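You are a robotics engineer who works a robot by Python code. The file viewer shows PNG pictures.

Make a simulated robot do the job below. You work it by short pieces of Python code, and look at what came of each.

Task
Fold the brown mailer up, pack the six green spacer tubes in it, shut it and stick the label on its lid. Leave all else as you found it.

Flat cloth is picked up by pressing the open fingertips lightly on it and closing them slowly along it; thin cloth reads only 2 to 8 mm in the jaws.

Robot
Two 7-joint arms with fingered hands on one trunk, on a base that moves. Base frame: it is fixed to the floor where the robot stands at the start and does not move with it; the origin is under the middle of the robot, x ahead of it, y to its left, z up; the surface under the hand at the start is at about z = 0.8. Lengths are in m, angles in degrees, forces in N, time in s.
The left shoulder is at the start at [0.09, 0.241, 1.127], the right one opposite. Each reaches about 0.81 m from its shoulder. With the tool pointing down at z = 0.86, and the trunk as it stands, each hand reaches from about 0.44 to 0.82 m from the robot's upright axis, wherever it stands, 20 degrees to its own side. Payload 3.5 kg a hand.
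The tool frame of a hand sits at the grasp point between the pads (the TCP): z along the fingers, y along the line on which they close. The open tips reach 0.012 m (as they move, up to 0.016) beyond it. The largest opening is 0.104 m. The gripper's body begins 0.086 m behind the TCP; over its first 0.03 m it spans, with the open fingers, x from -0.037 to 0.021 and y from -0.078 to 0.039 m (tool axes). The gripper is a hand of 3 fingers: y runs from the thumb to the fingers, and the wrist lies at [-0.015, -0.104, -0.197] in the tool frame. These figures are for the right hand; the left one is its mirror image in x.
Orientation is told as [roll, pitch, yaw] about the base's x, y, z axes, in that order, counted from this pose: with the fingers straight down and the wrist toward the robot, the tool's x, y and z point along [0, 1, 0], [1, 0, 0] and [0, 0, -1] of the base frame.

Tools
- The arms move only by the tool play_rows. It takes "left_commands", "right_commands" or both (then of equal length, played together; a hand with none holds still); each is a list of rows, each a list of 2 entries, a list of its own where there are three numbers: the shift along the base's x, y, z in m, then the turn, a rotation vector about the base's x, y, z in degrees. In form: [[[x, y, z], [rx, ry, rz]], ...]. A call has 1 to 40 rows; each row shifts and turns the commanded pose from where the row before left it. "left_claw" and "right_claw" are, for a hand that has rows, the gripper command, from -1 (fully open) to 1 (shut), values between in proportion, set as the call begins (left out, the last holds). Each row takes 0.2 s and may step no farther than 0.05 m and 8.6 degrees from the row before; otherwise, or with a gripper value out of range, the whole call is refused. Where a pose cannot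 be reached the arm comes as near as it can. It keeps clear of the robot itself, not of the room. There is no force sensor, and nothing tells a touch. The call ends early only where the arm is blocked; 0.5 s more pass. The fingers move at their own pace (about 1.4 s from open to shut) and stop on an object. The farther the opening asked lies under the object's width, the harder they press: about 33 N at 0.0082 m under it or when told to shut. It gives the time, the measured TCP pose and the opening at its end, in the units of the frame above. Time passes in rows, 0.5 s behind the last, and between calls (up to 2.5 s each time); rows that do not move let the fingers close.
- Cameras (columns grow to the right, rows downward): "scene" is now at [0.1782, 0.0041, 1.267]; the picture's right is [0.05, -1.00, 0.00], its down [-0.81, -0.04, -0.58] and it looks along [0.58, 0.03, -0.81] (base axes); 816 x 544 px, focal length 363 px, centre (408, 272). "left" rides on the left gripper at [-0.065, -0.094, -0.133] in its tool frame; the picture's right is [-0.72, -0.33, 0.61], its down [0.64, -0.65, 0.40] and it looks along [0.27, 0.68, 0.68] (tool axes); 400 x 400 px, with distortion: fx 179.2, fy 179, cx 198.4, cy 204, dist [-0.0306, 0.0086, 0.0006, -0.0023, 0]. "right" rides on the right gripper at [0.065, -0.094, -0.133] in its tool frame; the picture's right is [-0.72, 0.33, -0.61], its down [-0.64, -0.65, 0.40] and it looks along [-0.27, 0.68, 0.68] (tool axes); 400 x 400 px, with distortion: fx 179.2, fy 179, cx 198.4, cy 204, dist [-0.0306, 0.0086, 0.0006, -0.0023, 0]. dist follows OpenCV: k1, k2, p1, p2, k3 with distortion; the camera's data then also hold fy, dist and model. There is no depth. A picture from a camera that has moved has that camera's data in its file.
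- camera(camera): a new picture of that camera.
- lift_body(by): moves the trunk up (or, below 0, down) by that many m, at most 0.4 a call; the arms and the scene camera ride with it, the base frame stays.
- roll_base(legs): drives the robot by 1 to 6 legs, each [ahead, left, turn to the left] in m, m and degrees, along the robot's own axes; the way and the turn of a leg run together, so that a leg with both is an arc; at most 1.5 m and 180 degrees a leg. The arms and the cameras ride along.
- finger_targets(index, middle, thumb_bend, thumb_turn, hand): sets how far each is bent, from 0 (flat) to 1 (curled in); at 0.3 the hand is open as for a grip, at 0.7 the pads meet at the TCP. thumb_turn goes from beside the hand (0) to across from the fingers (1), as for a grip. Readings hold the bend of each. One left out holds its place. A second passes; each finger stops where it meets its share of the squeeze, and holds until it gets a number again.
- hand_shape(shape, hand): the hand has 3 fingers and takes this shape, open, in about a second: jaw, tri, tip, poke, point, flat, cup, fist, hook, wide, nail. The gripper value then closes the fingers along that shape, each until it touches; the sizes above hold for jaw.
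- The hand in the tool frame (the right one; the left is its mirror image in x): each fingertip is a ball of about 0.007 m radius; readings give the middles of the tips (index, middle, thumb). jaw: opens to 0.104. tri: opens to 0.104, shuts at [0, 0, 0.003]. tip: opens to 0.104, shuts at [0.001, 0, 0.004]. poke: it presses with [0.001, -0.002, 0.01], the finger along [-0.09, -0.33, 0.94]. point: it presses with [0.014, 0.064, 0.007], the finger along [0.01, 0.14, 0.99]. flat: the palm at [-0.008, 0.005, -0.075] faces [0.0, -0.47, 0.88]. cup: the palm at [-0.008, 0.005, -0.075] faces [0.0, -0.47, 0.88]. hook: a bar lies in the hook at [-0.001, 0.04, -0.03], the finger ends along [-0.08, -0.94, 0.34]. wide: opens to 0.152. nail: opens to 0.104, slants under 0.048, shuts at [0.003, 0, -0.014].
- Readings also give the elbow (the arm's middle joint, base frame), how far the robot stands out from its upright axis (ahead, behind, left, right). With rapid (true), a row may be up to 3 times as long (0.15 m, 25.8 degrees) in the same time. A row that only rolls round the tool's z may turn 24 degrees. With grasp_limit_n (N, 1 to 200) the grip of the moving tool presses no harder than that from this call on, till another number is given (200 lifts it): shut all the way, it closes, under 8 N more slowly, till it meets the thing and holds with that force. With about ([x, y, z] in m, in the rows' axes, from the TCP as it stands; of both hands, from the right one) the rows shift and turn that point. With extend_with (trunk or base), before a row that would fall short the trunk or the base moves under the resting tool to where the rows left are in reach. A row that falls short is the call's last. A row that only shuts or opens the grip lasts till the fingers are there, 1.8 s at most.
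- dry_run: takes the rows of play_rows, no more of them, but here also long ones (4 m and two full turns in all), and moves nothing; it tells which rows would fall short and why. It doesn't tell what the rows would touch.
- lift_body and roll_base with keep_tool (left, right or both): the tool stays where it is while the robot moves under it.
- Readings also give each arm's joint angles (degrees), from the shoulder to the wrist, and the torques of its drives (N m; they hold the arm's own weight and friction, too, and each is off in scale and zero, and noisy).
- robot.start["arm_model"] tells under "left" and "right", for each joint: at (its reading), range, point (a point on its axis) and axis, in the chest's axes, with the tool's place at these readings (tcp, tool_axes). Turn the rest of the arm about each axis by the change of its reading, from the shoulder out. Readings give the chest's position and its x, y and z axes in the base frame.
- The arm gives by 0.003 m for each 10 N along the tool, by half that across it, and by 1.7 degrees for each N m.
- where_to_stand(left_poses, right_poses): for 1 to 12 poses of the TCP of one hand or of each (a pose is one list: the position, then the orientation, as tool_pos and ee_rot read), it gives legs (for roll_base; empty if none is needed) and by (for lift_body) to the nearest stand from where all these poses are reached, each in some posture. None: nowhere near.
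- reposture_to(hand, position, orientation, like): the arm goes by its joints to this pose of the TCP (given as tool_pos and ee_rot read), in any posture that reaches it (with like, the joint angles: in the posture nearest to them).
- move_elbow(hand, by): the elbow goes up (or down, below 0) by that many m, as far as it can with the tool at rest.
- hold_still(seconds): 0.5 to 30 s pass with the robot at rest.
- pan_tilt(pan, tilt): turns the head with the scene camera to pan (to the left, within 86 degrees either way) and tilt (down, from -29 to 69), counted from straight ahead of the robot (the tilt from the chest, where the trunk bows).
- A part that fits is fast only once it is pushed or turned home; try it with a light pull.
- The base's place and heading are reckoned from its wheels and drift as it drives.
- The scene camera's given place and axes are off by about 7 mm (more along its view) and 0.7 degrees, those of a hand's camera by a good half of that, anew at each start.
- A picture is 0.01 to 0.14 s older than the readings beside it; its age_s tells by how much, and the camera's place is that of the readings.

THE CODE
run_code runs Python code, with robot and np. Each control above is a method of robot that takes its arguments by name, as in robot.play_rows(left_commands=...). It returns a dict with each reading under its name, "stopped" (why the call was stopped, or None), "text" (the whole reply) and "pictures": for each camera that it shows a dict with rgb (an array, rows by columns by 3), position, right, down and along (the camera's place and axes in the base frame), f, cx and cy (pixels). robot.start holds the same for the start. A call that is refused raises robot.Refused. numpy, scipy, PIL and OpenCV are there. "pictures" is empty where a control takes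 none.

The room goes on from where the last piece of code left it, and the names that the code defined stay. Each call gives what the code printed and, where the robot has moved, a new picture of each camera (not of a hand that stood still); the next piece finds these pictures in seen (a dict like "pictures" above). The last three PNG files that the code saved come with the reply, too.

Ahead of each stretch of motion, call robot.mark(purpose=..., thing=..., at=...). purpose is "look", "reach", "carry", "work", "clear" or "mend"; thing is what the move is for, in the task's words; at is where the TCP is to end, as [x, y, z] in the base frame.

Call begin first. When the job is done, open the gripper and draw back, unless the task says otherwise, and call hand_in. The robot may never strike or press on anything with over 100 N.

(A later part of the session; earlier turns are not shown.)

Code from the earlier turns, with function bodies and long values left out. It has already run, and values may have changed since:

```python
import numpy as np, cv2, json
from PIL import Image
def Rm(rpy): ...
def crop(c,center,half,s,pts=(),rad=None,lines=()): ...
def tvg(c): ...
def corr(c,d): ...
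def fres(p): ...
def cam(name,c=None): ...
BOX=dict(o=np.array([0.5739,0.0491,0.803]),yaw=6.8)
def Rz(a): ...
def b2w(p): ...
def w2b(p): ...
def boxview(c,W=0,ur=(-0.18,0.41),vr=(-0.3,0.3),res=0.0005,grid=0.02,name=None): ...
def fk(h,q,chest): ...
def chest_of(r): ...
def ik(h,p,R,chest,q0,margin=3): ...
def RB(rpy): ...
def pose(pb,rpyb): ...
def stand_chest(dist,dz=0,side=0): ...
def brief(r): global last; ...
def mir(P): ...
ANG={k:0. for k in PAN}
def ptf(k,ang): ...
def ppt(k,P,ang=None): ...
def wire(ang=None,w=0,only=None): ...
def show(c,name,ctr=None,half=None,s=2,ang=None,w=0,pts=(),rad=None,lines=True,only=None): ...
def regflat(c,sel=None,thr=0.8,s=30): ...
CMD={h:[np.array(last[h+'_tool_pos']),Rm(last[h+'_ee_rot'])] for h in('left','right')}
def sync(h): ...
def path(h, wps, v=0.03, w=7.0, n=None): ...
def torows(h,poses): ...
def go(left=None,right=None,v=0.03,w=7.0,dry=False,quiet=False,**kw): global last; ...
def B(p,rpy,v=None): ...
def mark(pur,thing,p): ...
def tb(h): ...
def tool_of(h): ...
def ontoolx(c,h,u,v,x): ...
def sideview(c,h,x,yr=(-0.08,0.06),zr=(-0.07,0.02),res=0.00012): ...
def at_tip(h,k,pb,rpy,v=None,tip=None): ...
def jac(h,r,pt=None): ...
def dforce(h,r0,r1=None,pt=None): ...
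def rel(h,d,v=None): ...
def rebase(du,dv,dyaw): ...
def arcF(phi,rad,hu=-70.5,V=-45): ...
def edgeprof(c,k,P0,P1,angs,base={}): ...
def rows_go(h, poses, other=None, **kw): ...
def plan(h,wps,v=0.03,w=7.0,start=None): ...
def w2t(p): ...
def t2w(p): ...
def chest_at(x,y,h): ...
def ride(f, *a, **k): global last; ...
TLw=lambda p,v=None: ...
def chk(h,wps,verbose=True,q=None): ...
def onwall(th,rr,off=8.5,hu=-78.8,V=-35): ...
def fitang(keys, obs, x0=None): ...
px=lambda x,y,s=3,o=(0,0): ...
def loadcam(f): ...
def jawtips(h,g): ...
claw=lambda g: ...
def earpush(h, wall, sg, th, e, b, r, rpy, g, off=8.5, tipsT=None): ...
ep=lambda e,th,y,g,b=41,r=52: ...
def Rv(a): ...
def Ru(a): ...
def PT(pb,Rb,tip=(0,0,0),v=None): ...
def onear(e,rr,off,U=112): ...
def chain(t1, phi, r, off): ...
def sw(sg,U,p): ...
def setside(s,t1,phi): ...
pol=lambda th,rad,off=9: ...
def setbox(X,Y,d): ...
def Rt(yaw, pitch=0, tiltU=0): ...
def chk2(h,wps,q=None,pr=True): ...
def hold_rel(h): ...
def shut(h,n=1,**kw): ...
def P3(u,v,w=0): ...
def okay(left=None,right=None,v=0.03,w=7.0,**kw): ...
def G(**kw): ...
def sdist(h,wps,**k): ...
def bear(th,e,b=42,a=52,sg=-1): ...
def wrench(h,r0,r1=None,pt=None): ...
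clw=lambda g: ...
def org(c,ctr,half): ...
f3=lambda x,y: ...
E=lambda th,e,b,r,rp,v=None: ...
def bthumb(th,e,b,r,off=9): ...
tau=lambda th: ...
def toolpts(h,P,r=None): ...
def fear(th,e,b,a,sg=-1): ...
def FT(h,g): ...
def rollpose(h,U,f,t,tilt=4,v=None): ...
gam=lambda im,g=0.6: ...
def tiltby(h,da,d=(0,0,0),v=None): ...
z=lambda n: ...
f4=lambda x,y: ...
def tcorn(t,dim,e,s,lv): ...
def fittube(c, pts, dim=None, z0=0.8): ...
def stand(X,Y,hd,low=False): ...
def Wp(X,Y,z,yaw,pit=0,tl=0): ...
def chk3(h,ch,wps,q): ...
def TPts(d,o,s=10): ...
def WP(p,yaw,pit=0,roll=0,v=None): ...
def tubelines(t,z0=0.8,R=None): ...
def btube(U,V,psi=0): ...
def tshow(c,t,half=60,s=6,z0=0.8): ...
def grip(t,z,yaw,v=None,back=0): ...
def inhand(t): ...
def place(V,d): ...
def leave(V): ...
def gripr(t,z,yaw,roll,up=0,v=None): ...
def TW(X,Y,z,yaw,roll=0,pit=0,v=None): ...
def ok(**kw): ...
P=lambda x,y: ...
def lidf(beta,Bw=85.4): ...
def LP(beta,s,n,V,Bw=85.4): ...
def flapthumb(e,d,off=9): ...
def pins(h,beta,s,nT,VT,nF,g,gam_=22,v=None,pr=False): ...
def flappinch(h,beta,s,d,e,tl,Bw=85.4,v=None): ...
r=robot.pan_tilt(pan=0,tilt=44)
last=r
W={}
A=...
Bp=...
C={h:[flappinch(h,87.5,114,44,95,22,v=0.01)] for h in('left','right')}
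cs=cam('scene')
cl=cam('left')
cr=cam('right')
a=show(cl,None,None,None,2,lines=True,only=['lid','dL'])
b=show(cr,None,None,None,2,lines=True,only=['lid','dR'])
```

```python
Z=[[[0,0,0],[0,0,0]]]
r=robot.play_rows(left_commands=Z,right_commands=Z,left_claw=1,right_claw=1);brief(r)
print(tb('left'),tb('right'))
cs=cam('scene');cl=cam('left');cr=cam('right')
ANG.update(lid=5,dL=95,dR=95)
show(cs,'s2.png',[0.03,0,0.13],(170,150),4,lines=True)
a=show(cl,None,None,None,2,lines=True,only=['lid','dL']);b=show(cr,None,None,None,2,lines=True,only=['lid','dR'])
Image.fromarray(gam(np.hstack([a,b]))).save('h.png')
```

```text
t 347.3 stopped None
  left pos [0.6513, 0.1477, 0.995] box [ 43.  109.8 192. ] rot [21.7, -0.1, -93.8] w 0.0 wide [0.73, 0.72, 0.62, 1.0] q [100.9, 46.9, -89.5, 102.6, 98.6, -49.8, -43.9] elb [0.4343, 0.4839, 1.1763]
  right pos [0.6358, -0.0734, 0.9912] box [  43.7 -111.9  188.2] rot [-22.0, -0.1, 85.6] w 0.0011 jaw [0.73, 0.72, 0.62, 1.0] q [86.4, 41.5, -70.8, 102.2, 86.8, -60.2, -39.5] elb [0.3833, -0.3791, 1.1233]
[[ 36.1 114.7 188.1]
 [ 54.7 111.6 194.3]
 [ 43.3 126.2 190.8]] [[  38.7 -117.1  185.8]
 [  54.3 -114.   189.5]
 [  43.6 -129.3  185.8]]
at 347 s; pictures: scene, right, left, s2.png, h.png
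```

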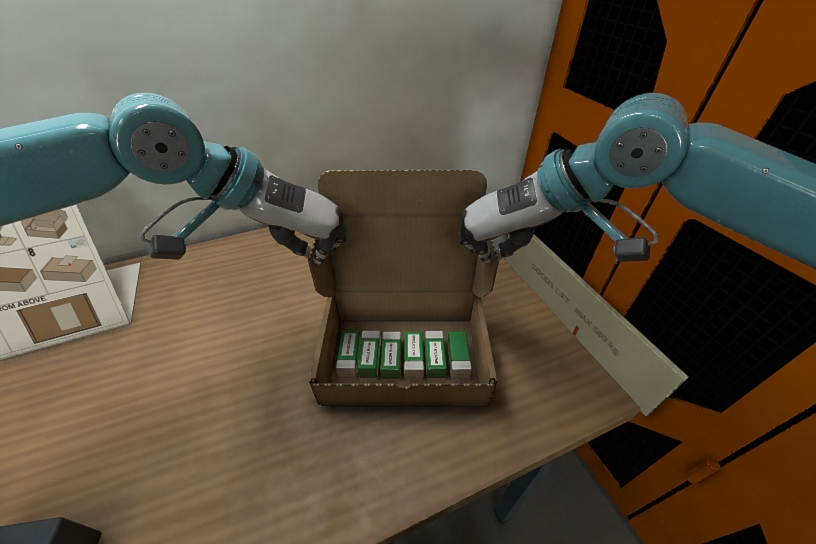

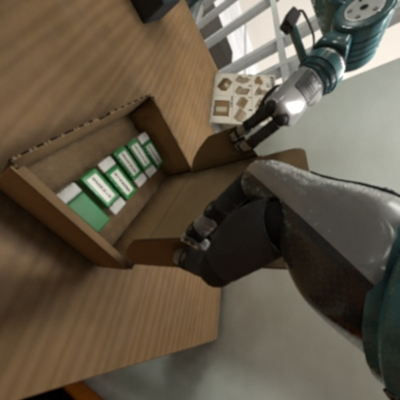

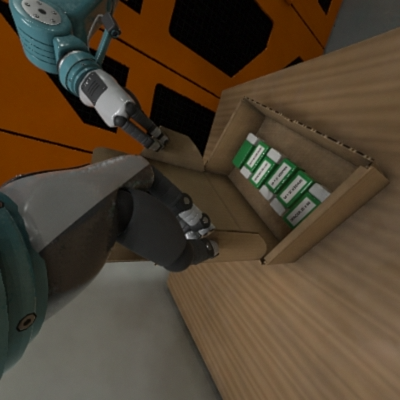

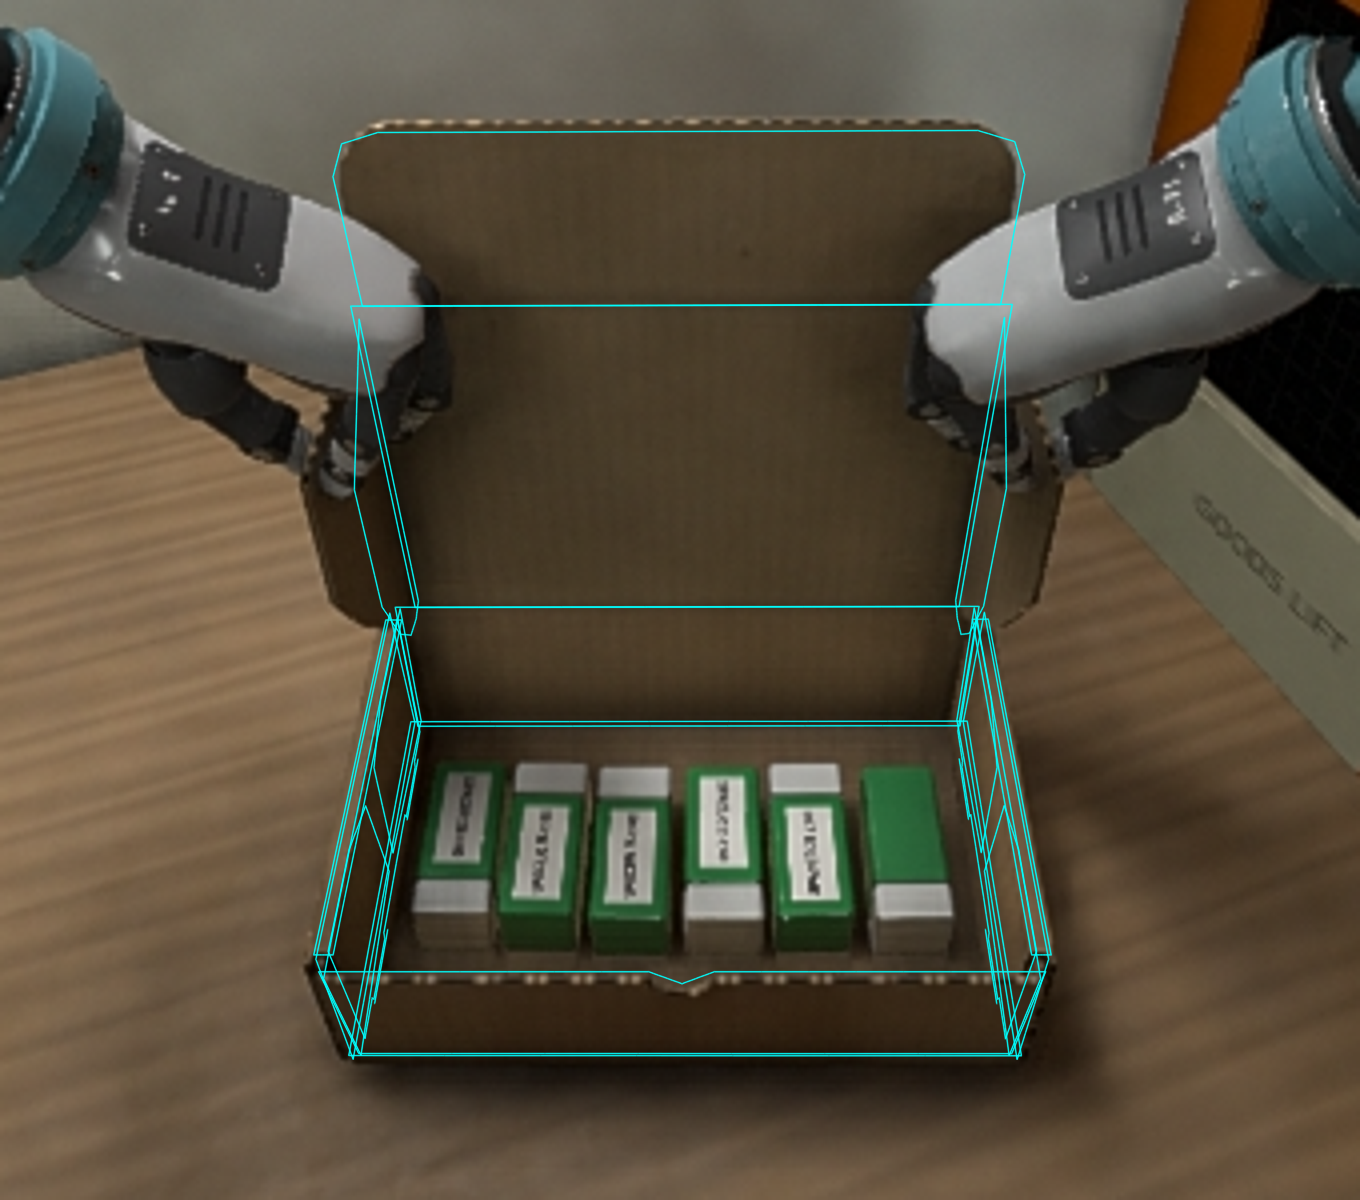

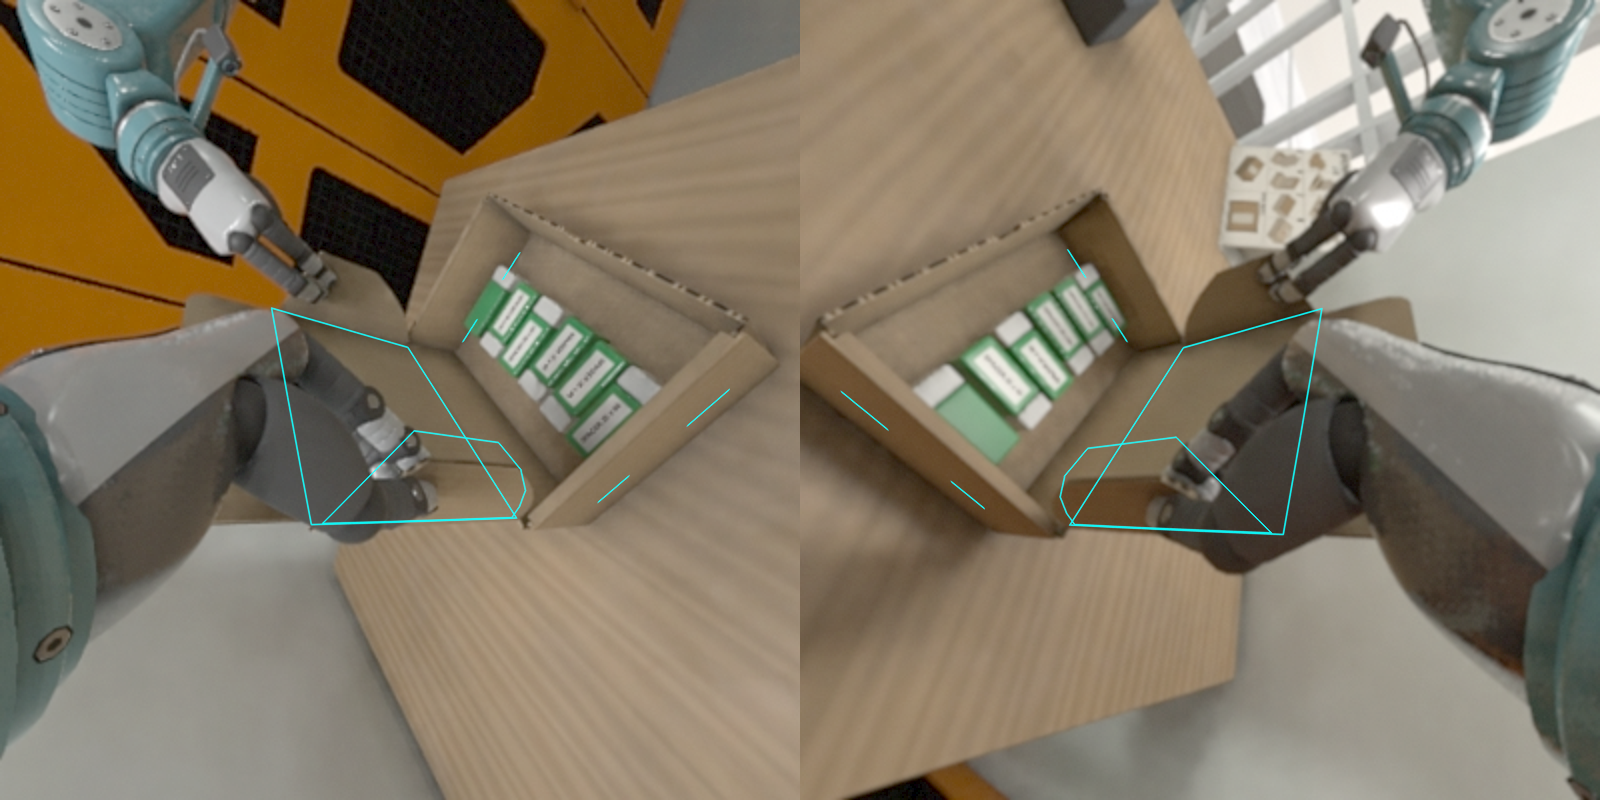

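```python
def pinchoff(h):
    T=np.array(last[h+'_fingertips']);return np.array([0,(T[:2,1].mean()+T[2,1])/2,0.003])
OFF={h:pinchoff(h) for h in('left','right')};print(OFF)
H,e1,nv=lidf(89)
for h in OFF:
    p=w2b(np.array(last[h+'_tool_pos'])+Rm(last[h+'_ee_rot'])@OFF[h])*1000;print(h,p.round(1),(p-H)@e1,(p-H)@nv)
def fp(h,beta,s,d,e,tl,Bw=85.4,v=None):
    sg=1 if h=='left' else -1;n,V=flapthumb(e,d,0)
    return PT(LP(beta,s,n,sg*V,Bw),Rt(-sg*90,0,tl),OFF[h],v=v)
TL={'left':lambda b:22+(b-89)*30/39,'right':lambda b:22+(b-89)*56/39}
D1={h:[fp(h,b,116,43.5,96,TL[h](b),Bw,v=0.008) for b,Bw in[(89,85.4),(96,86.5),(103,87.5),(110,88)]] for h in OFF}
mark('work','swing the lid down with the dust flaps inside',D1['left'][-1][0])
G(left=D1['left'],right=D1['right'],w=5)
print(tb('left'),tb('right'))
cs=cam('scene');cl=cam('left');cr=cam('right')
ANG.update(B=88,lid=22,dL=96,dR=96)
show(cs,'s2.png',[0.03,0,0.13],(170,150),4,lines=True)
a=show(cl,None,None,None,2,lines=False);b=show(cr,None,None,None,2,lines=False)
Image.fromarray(gam(np.hstack([a,b]))).save('h.png')
```

```text
{'left': array([ 0.      , -0.009875,  0.003   ]), 'right': array([ 0.    , -0.0106,  0.003 ])}
left [ 44.  119.7 189.2] 117.30301900140142 42.689699727799166
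right [  44.8 -122.5  185.4] 113.52181013660534 41.84246684048886
t 349.4 stopped None
  left pos [0.6058, 0.1419, 0.9721] box [ -2.  100.7 169.1] rot [37.8, 0.2, -94.3] w 0.0 wide [0.72, 0.73, 0.62, 1.0] q [97.9, 54.9, -94.6, 126.2, 61.0, -39.8, -19.1] elb [0.4063, 0.5141, 1.1637]
  right pos [0.5917, -0.0575, 0.9693] box [ -1.4 -99.2 166.3] rot [-52.0, -0.3, 85.9] w 0.0 jaw [0.72, 0.73, 0.61, 1.0] q [72.4, 51.1, -74.6, 132.5, 33.1, -48.8, -16.6] elb [0.3362, -0.4095, 1.0782]
  err left [-1.1  1.1  1.2] [ 0.2  0.3 -0.1]
  err right [-0.1 -0.4 -1.1] [0.3 0.1 0.1]
[[ -4.6 104.4 164. ]
 [  8.1 104.2 173.9]
 [ -1.7 116.4 166.8]] [[  -3.3 -103.5  161.1]
 [   6.3 -102.9  173.9]
 [  -0.5 -116.   163.8]]
at 349 s; pictures: scene, right, left, s2.png, h.png
```

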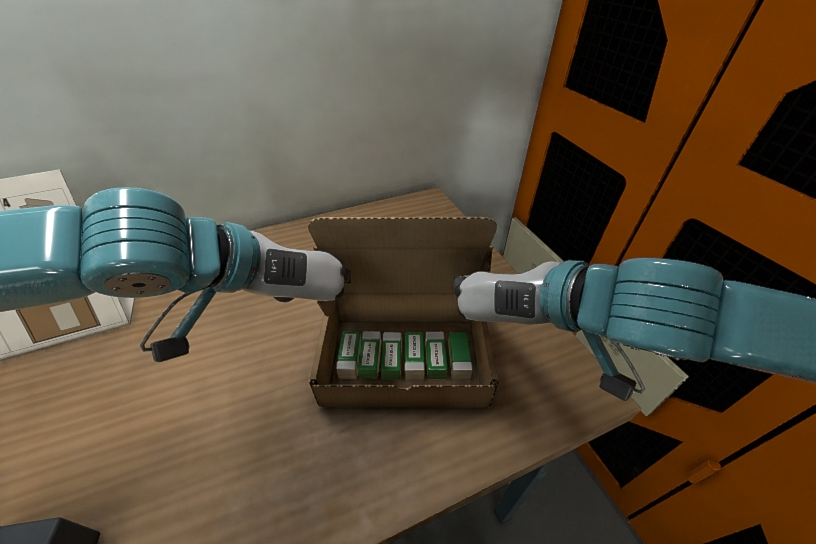

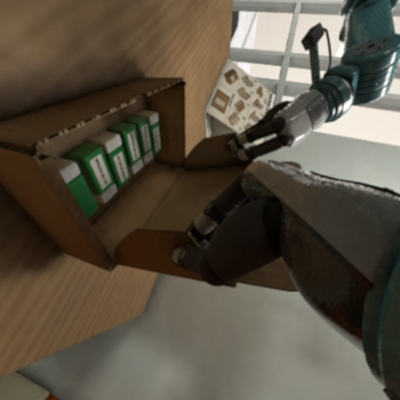

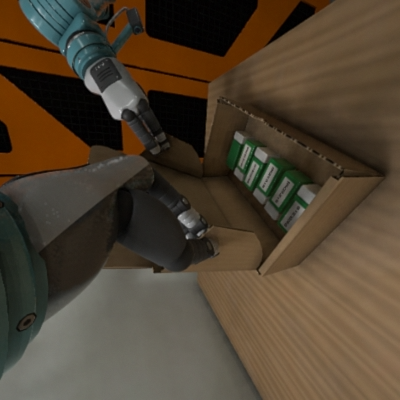

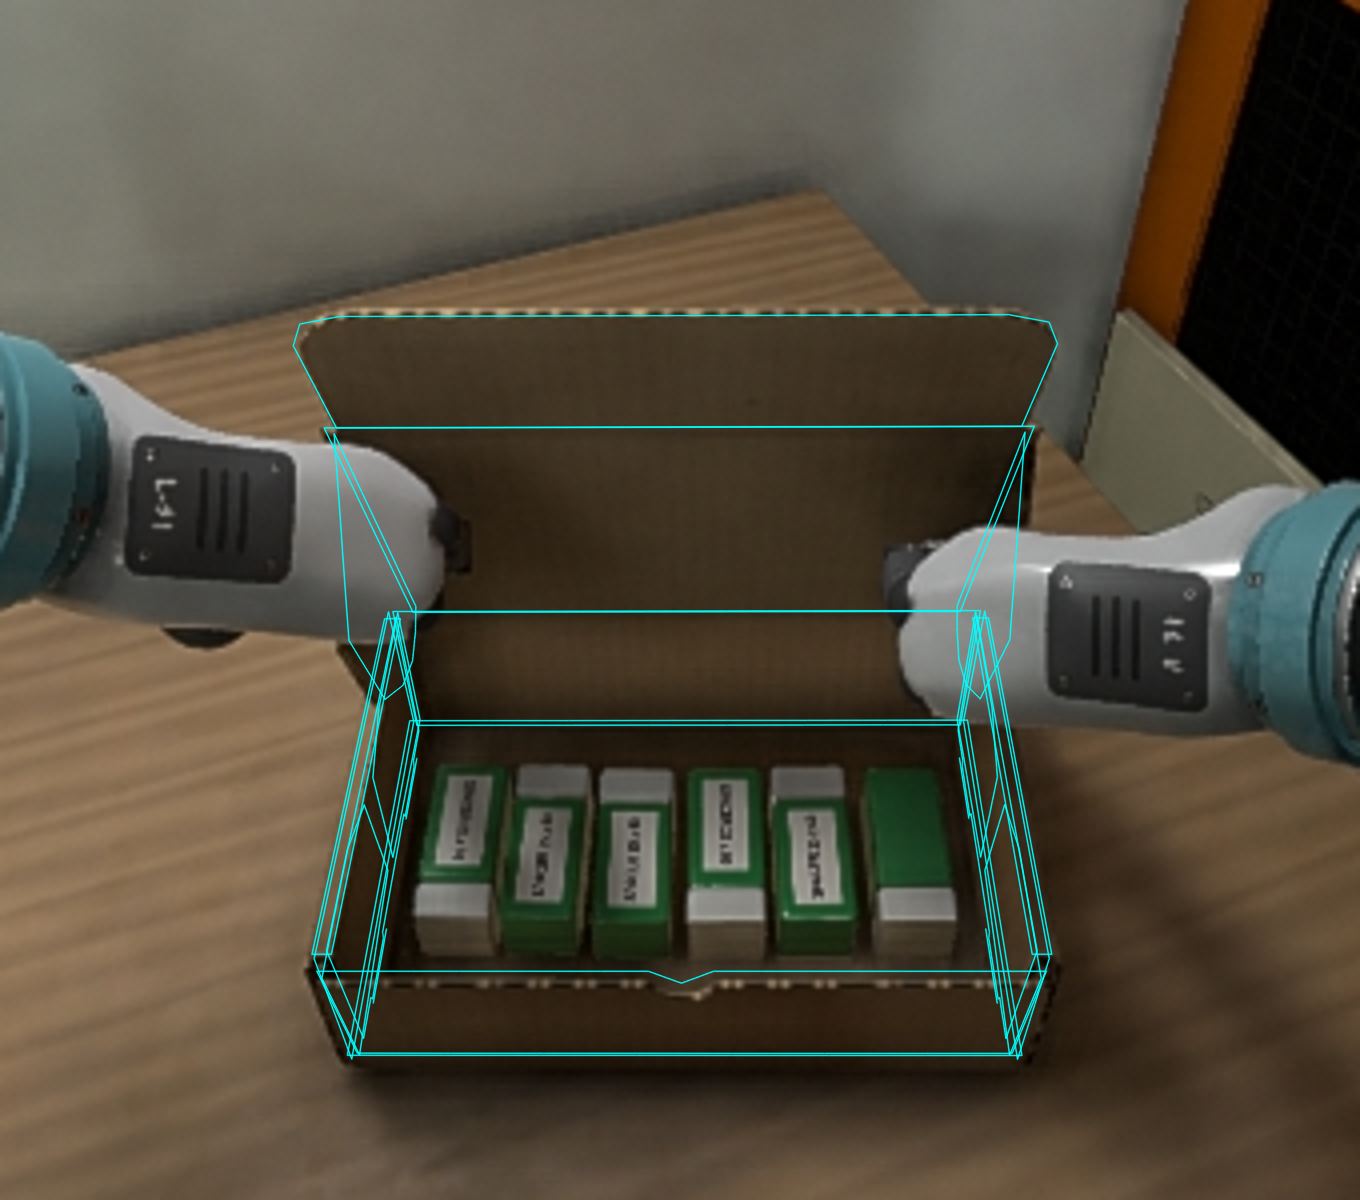

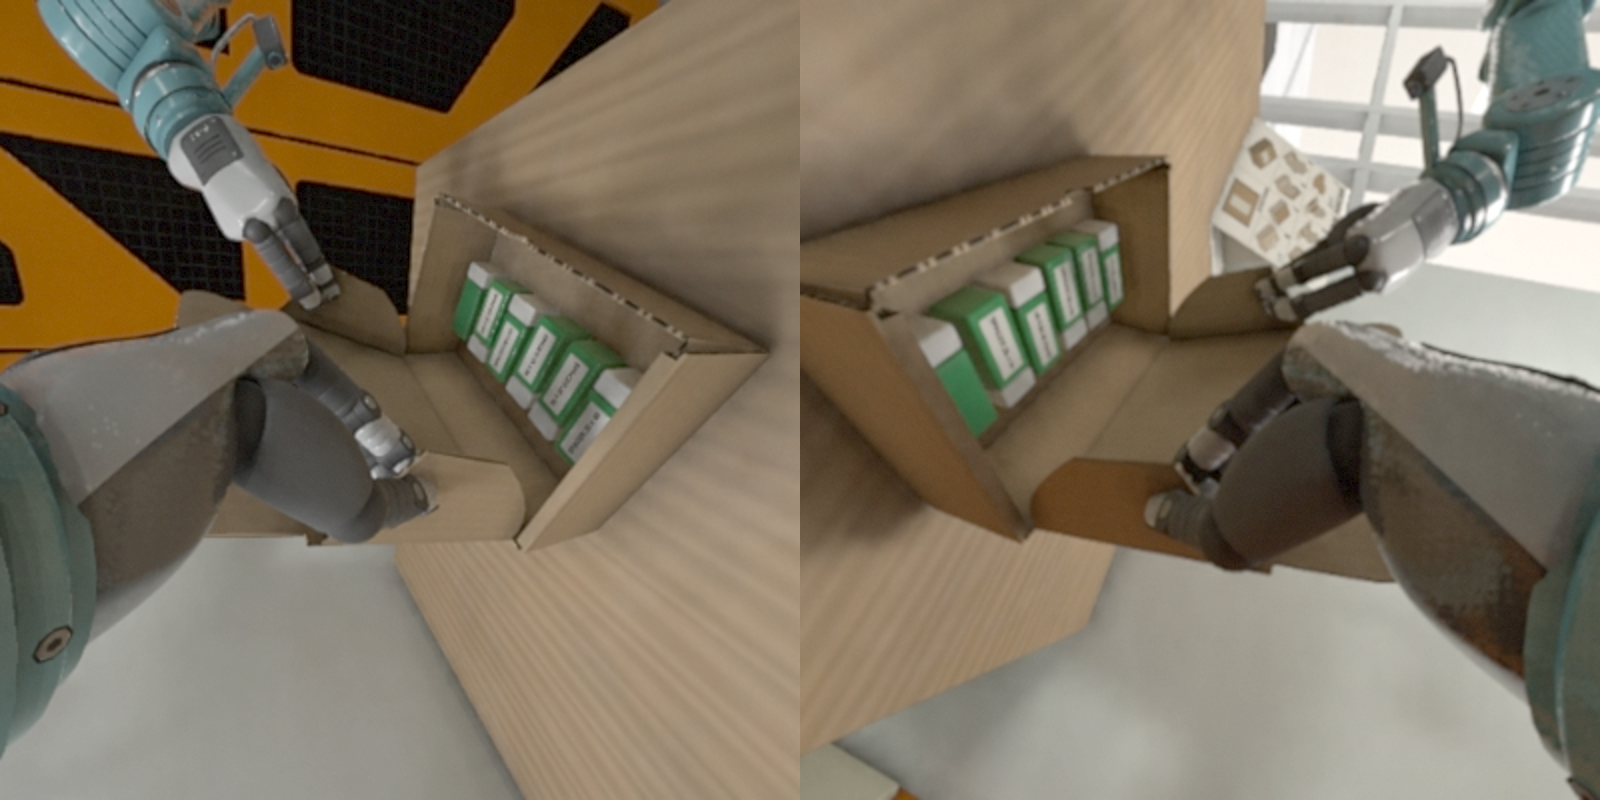

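```python
rebase(-2,-0.5,0);ANG.update(B=86,lid=23.5,dL=94,dR=94)
a=crop(cl,(245,245),(50,50),7,lines=wire(only=['dL','sL','lid']));b=crop(cr,(135,245),(50,50),7,lines=wire(only=['dR','sR','lid']))
c=crop(cl,(185,150),(50,50),7,lines=wire(only=['dR','sR']));d=crop(cr,(205,150),(50,50),7,lines=wire(only=['dL','sL']))
Image.fromarray(gam(np.vstack([np.hstack([a,b]),np.hstack([c,d])]))).save('h.png')
```

```text
at 349 s; pictures: h.png
```

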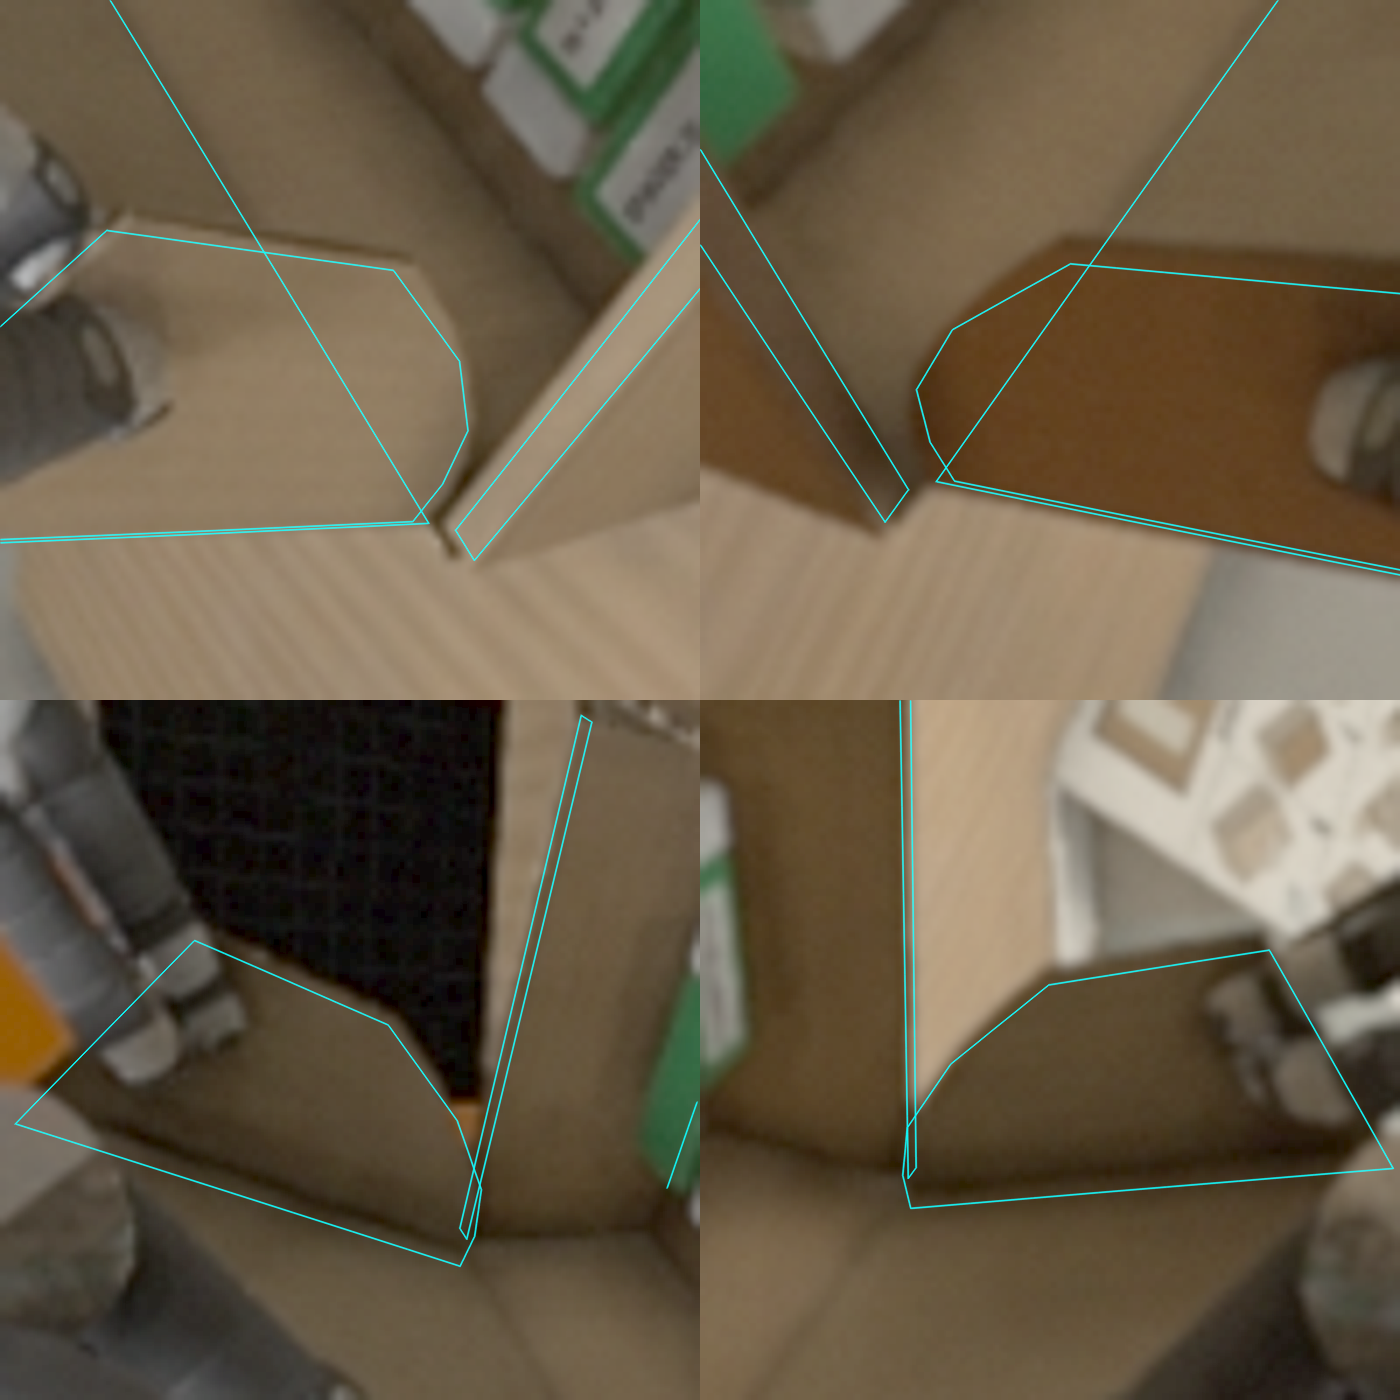

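```python
D2={h:[fp(h,b,116,43.5,95,TL[h](b),86,v=0.01) for b in(117,124,130)] for h in OFF}
mark('work','swing the lid down with the dust flaps inside',D2['left'][-1][0])
G(left=D2['left'],right=D2['right'],w=6)
print(tb('left'),tb('right'))
cs=cam('scene');cl=cam('left');cr=cam('right')
ANG.update(B=86,lid=44,dL=95,dR=95)
show(cs,'s2.png',[0.0,0,0.1],(170,130),4,lines=True)
a=show(cl,None,None,None,2,lines=True,only=['lid','tuck','dL','oL']);b=show(cr,None,None,None,2,lines=True,only=['lid','tuck','dR','oR'])
Image.fromarray(gam(np.hstack([a,b]))).save('h.png')
```

```text
t 350.7 stopped None
  left pos [0.5792, 0.1422, 0.9397] box [-26.5  99.5 136.7] rot [53.3, -0.1, -94.0] w 0.0 wide [0.72, 0.73, 0.62, 1.0] q [79.2, 58.8, -92.1, 137.6, 17.0, -42.1, -2.5] elb [0.3797, 0.5295, 1.1026]
  right pos [0.5648, -0.0566, 0.9374] box [-26.3 -99.8 134.4] rot [-80.7, -0.3, 85.8] w 0.0 jaw [0.72, 0.73, 0.62, 1.0] q [41.6, 51.4, -72.9, 134.5, -31.4, -40.4, -5.8] elb [0.2645, -0.4073, 0.996]
  err left [-0.2 -0.8  2.7] [-0.1  0.2  0.2]
  err right [ 0.5 -0.2  1.7] [0.3 0.1 0. ]
[[-29.3 103.3 130.4]
 [-17.2 103.5 144. ]
 [-25.7 115.2 134.5]] [[ -25.5 -104.1  129. ]
 [ -23.2 -103.5  144.7]
 [ -23.7 -116.8  132. ]]
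at 351 s; pictures: scene, right, left, s2.png, h.png
```

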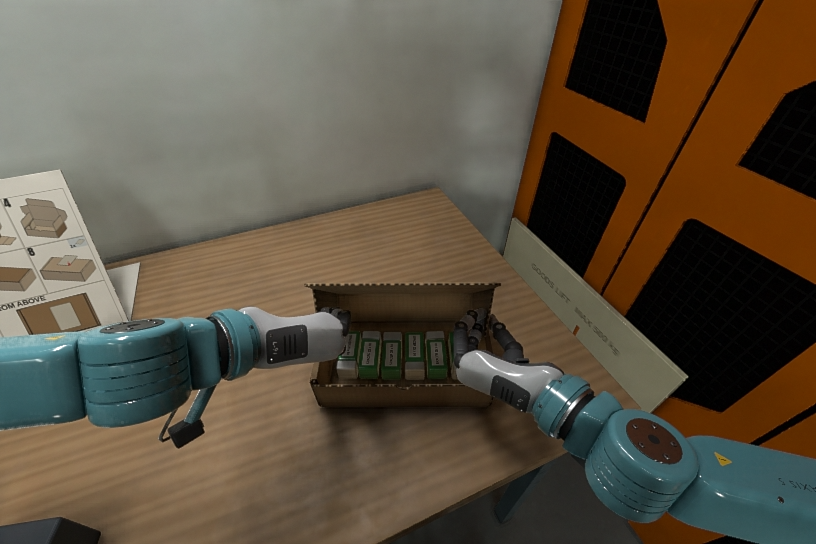

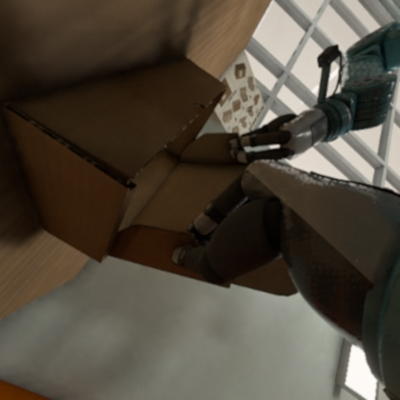

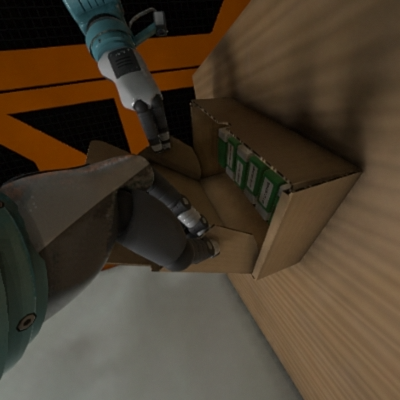

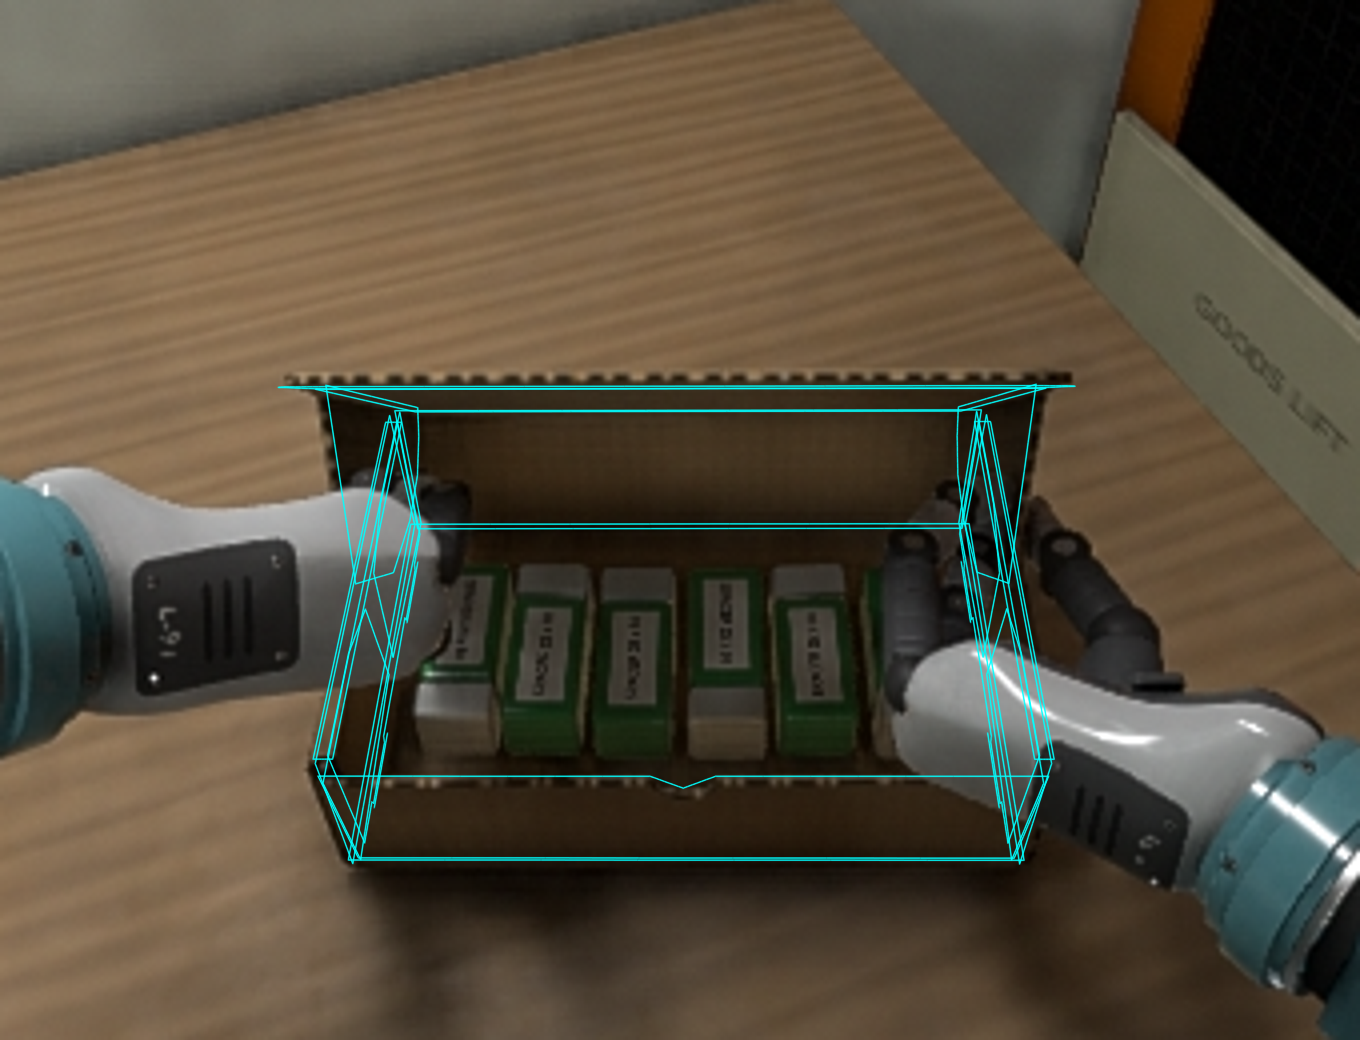

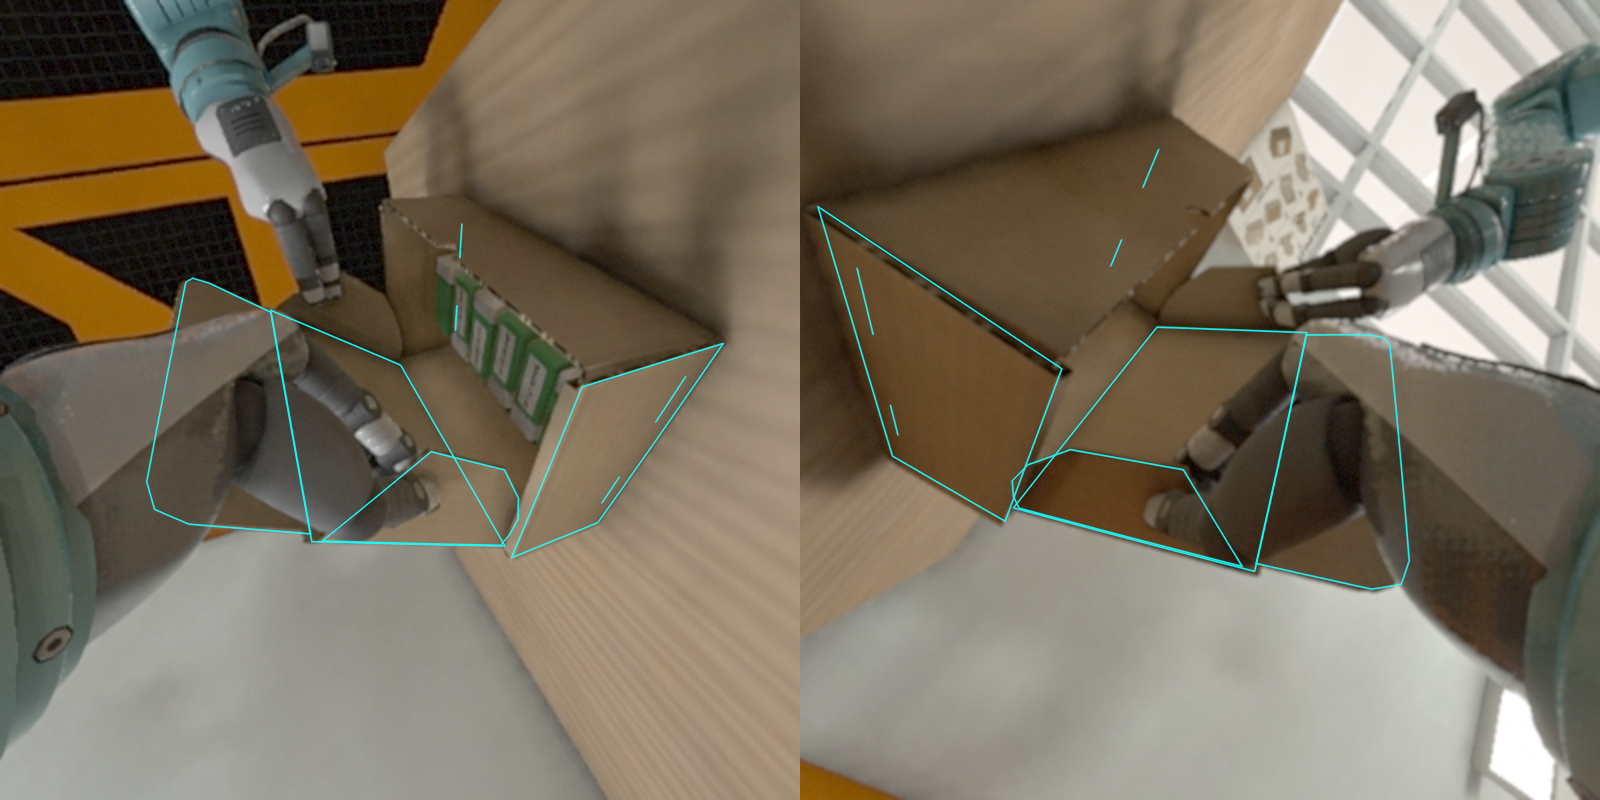

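```python
h='left';GL=66;TH=jawtips(h,GL)[2]
def tuckpt(alpha,tau,r,off=9,Bw=86):
    H,e1,nv=lidf(180-alpha,Bw);O=H+154*e1;b=np.radians(180-alpha+tau)
    return O+r*np.array([np.cos(b),0,np.sin(b)])+off*np.array([np.sin(b),0,-np.cos(b)])
def tpose(alpha,tau,r,pit,off=9,V=-45,Bw=86,v=None):
    return PT(tuckpt(alpha,tau,r,off,Bw)+[0,V,0],Rt(0,pit,0),TH,v=v)
hov=tuckpt(51,3,57,22)
w=[rel(h,(0,0,0.5),0.0004),PT((-49,102,164),Rt(-90,0,39),v=0.02),PT((-47,188,172),Rt(-88,0,32),v=0.04),PT((-25,182,262),Rt(-68,-4,14),v=0.045),PT((-2,70,283),Rt(-28,-8,3),v=0.048),
   PT(hov+[2,-42,14],Rt(0,-10,0),TH,v=0.045),tpose(51,3,57,-10,14,v=0.015)]
print(sdist(h,w));chk2(h,w)
mark('reach','tuck flap of the mailer',w[-1][0])
G(left=w,right=[rel('right',(0,0,0))],left_claw=clw(GL),right_claw=1,grasp_limit_n=33,w=8.4)
print(tb('left'),tb('right'))
cs=cam('scene');cl=cam('left');cr=cam('right')
ANG.update(B=86,lid=43,dL=88,dR=95)
show(cs,'s2.png',[0.0,0,0.1],(170,130),4,lines=True)
a=show(cl,None,None,None,2,lines=True,only=['lid','tuck','F']);b=show(cr,None,None,None,2,lines=True,only=['lid','tuck','dR','oR','dL'])
Image.fromarray(gam(np.hstack([a,b]))).save('h.png')
```

```text
[0.268 0.267 0.263 0.263 0.268 0.279 0.292 0.303 0.316 0.33  0.333 0.326
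 0.321 0.319 0.32  0.325 0.331 0.342 0.359 0.382 0.394 0.389]
    l [-26. 100. 135.] [ 79.  59. -92. 137.  16. -41.  -3.] 0.0 elb [0.16 0.82 0.3 ]
    l [-49. 102. 164.] [ 92.  59. -91. 138.  50. -44. -11.] 0.0 elb [0.17 0.82 0.34]
    l [-47. 188. 172.] [ 94.  75. -88. 132.  82. -40. -40.] 0.0 elb [0.12 0.88 0.36]
    l [-25. 182. 262.] [105.  68. -81. 121. 101. -53. -20.] 0.0 elb [0.14 0.86 0.38]
    l [ -2.  70. 283.] [107.  43. -79. 123.  64. -73.  56.] 0.0 elb [0.2  0.74 0.4 ]
    l [  6. -42. 272.] [110.  10. -85. 106.  55. -97.  92.] 0.0 elb [0.2  0.57 0.43]
    l [ -2. -45. 253.] [108.   9. -87. 108.  53. -98.  95.] 0.0 elb [0.2  0.57 0.42]
t 356.2 stopped None
  left pos [0.5919, -0.0039, 1.0568] box [ -3.2 -45.3 253.8] rot [-0.2, -9.9, -4.2] w 0.0677 wide [0.44, 0.45, 0.44, 0.99] q [118.1, 9.3, -95.6, 108.2, 60.6, -89.4, 100.6] elb [0.4809, 0.3013, 1.2632]
  right pos [0.5639, -0.0571, 0.9359] box [ -27.2 -100.4  132.9] rot [-80.8, -0.3, 85.7] w 0.0 jaw [0.72, 0.73, 0.62, 1.0] q [41.1, 51.4, -72.8, 134.3, -32.1, -40.2, -5.5] elb [0.2607, -0.406, 0.9923]
  err left [-1.3 -0.3  1.3] [-0.2  0.1 -0. ]
  err right [-0.4 -0.8  0.2] [ 0.3  0.  -0.1]
[[ 37.1 -51.9 257.4]
 [ 36.7 -34.2 257.5]
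 [-43.3 -45.3 244.2]] [[ -25.9 -104.   126.5]
 [ -23.5 -104.5  144.6]
 [ -25.6 -116.   131.4]]
at 356 s; pictures: scene, left, s2.png, h.png
```

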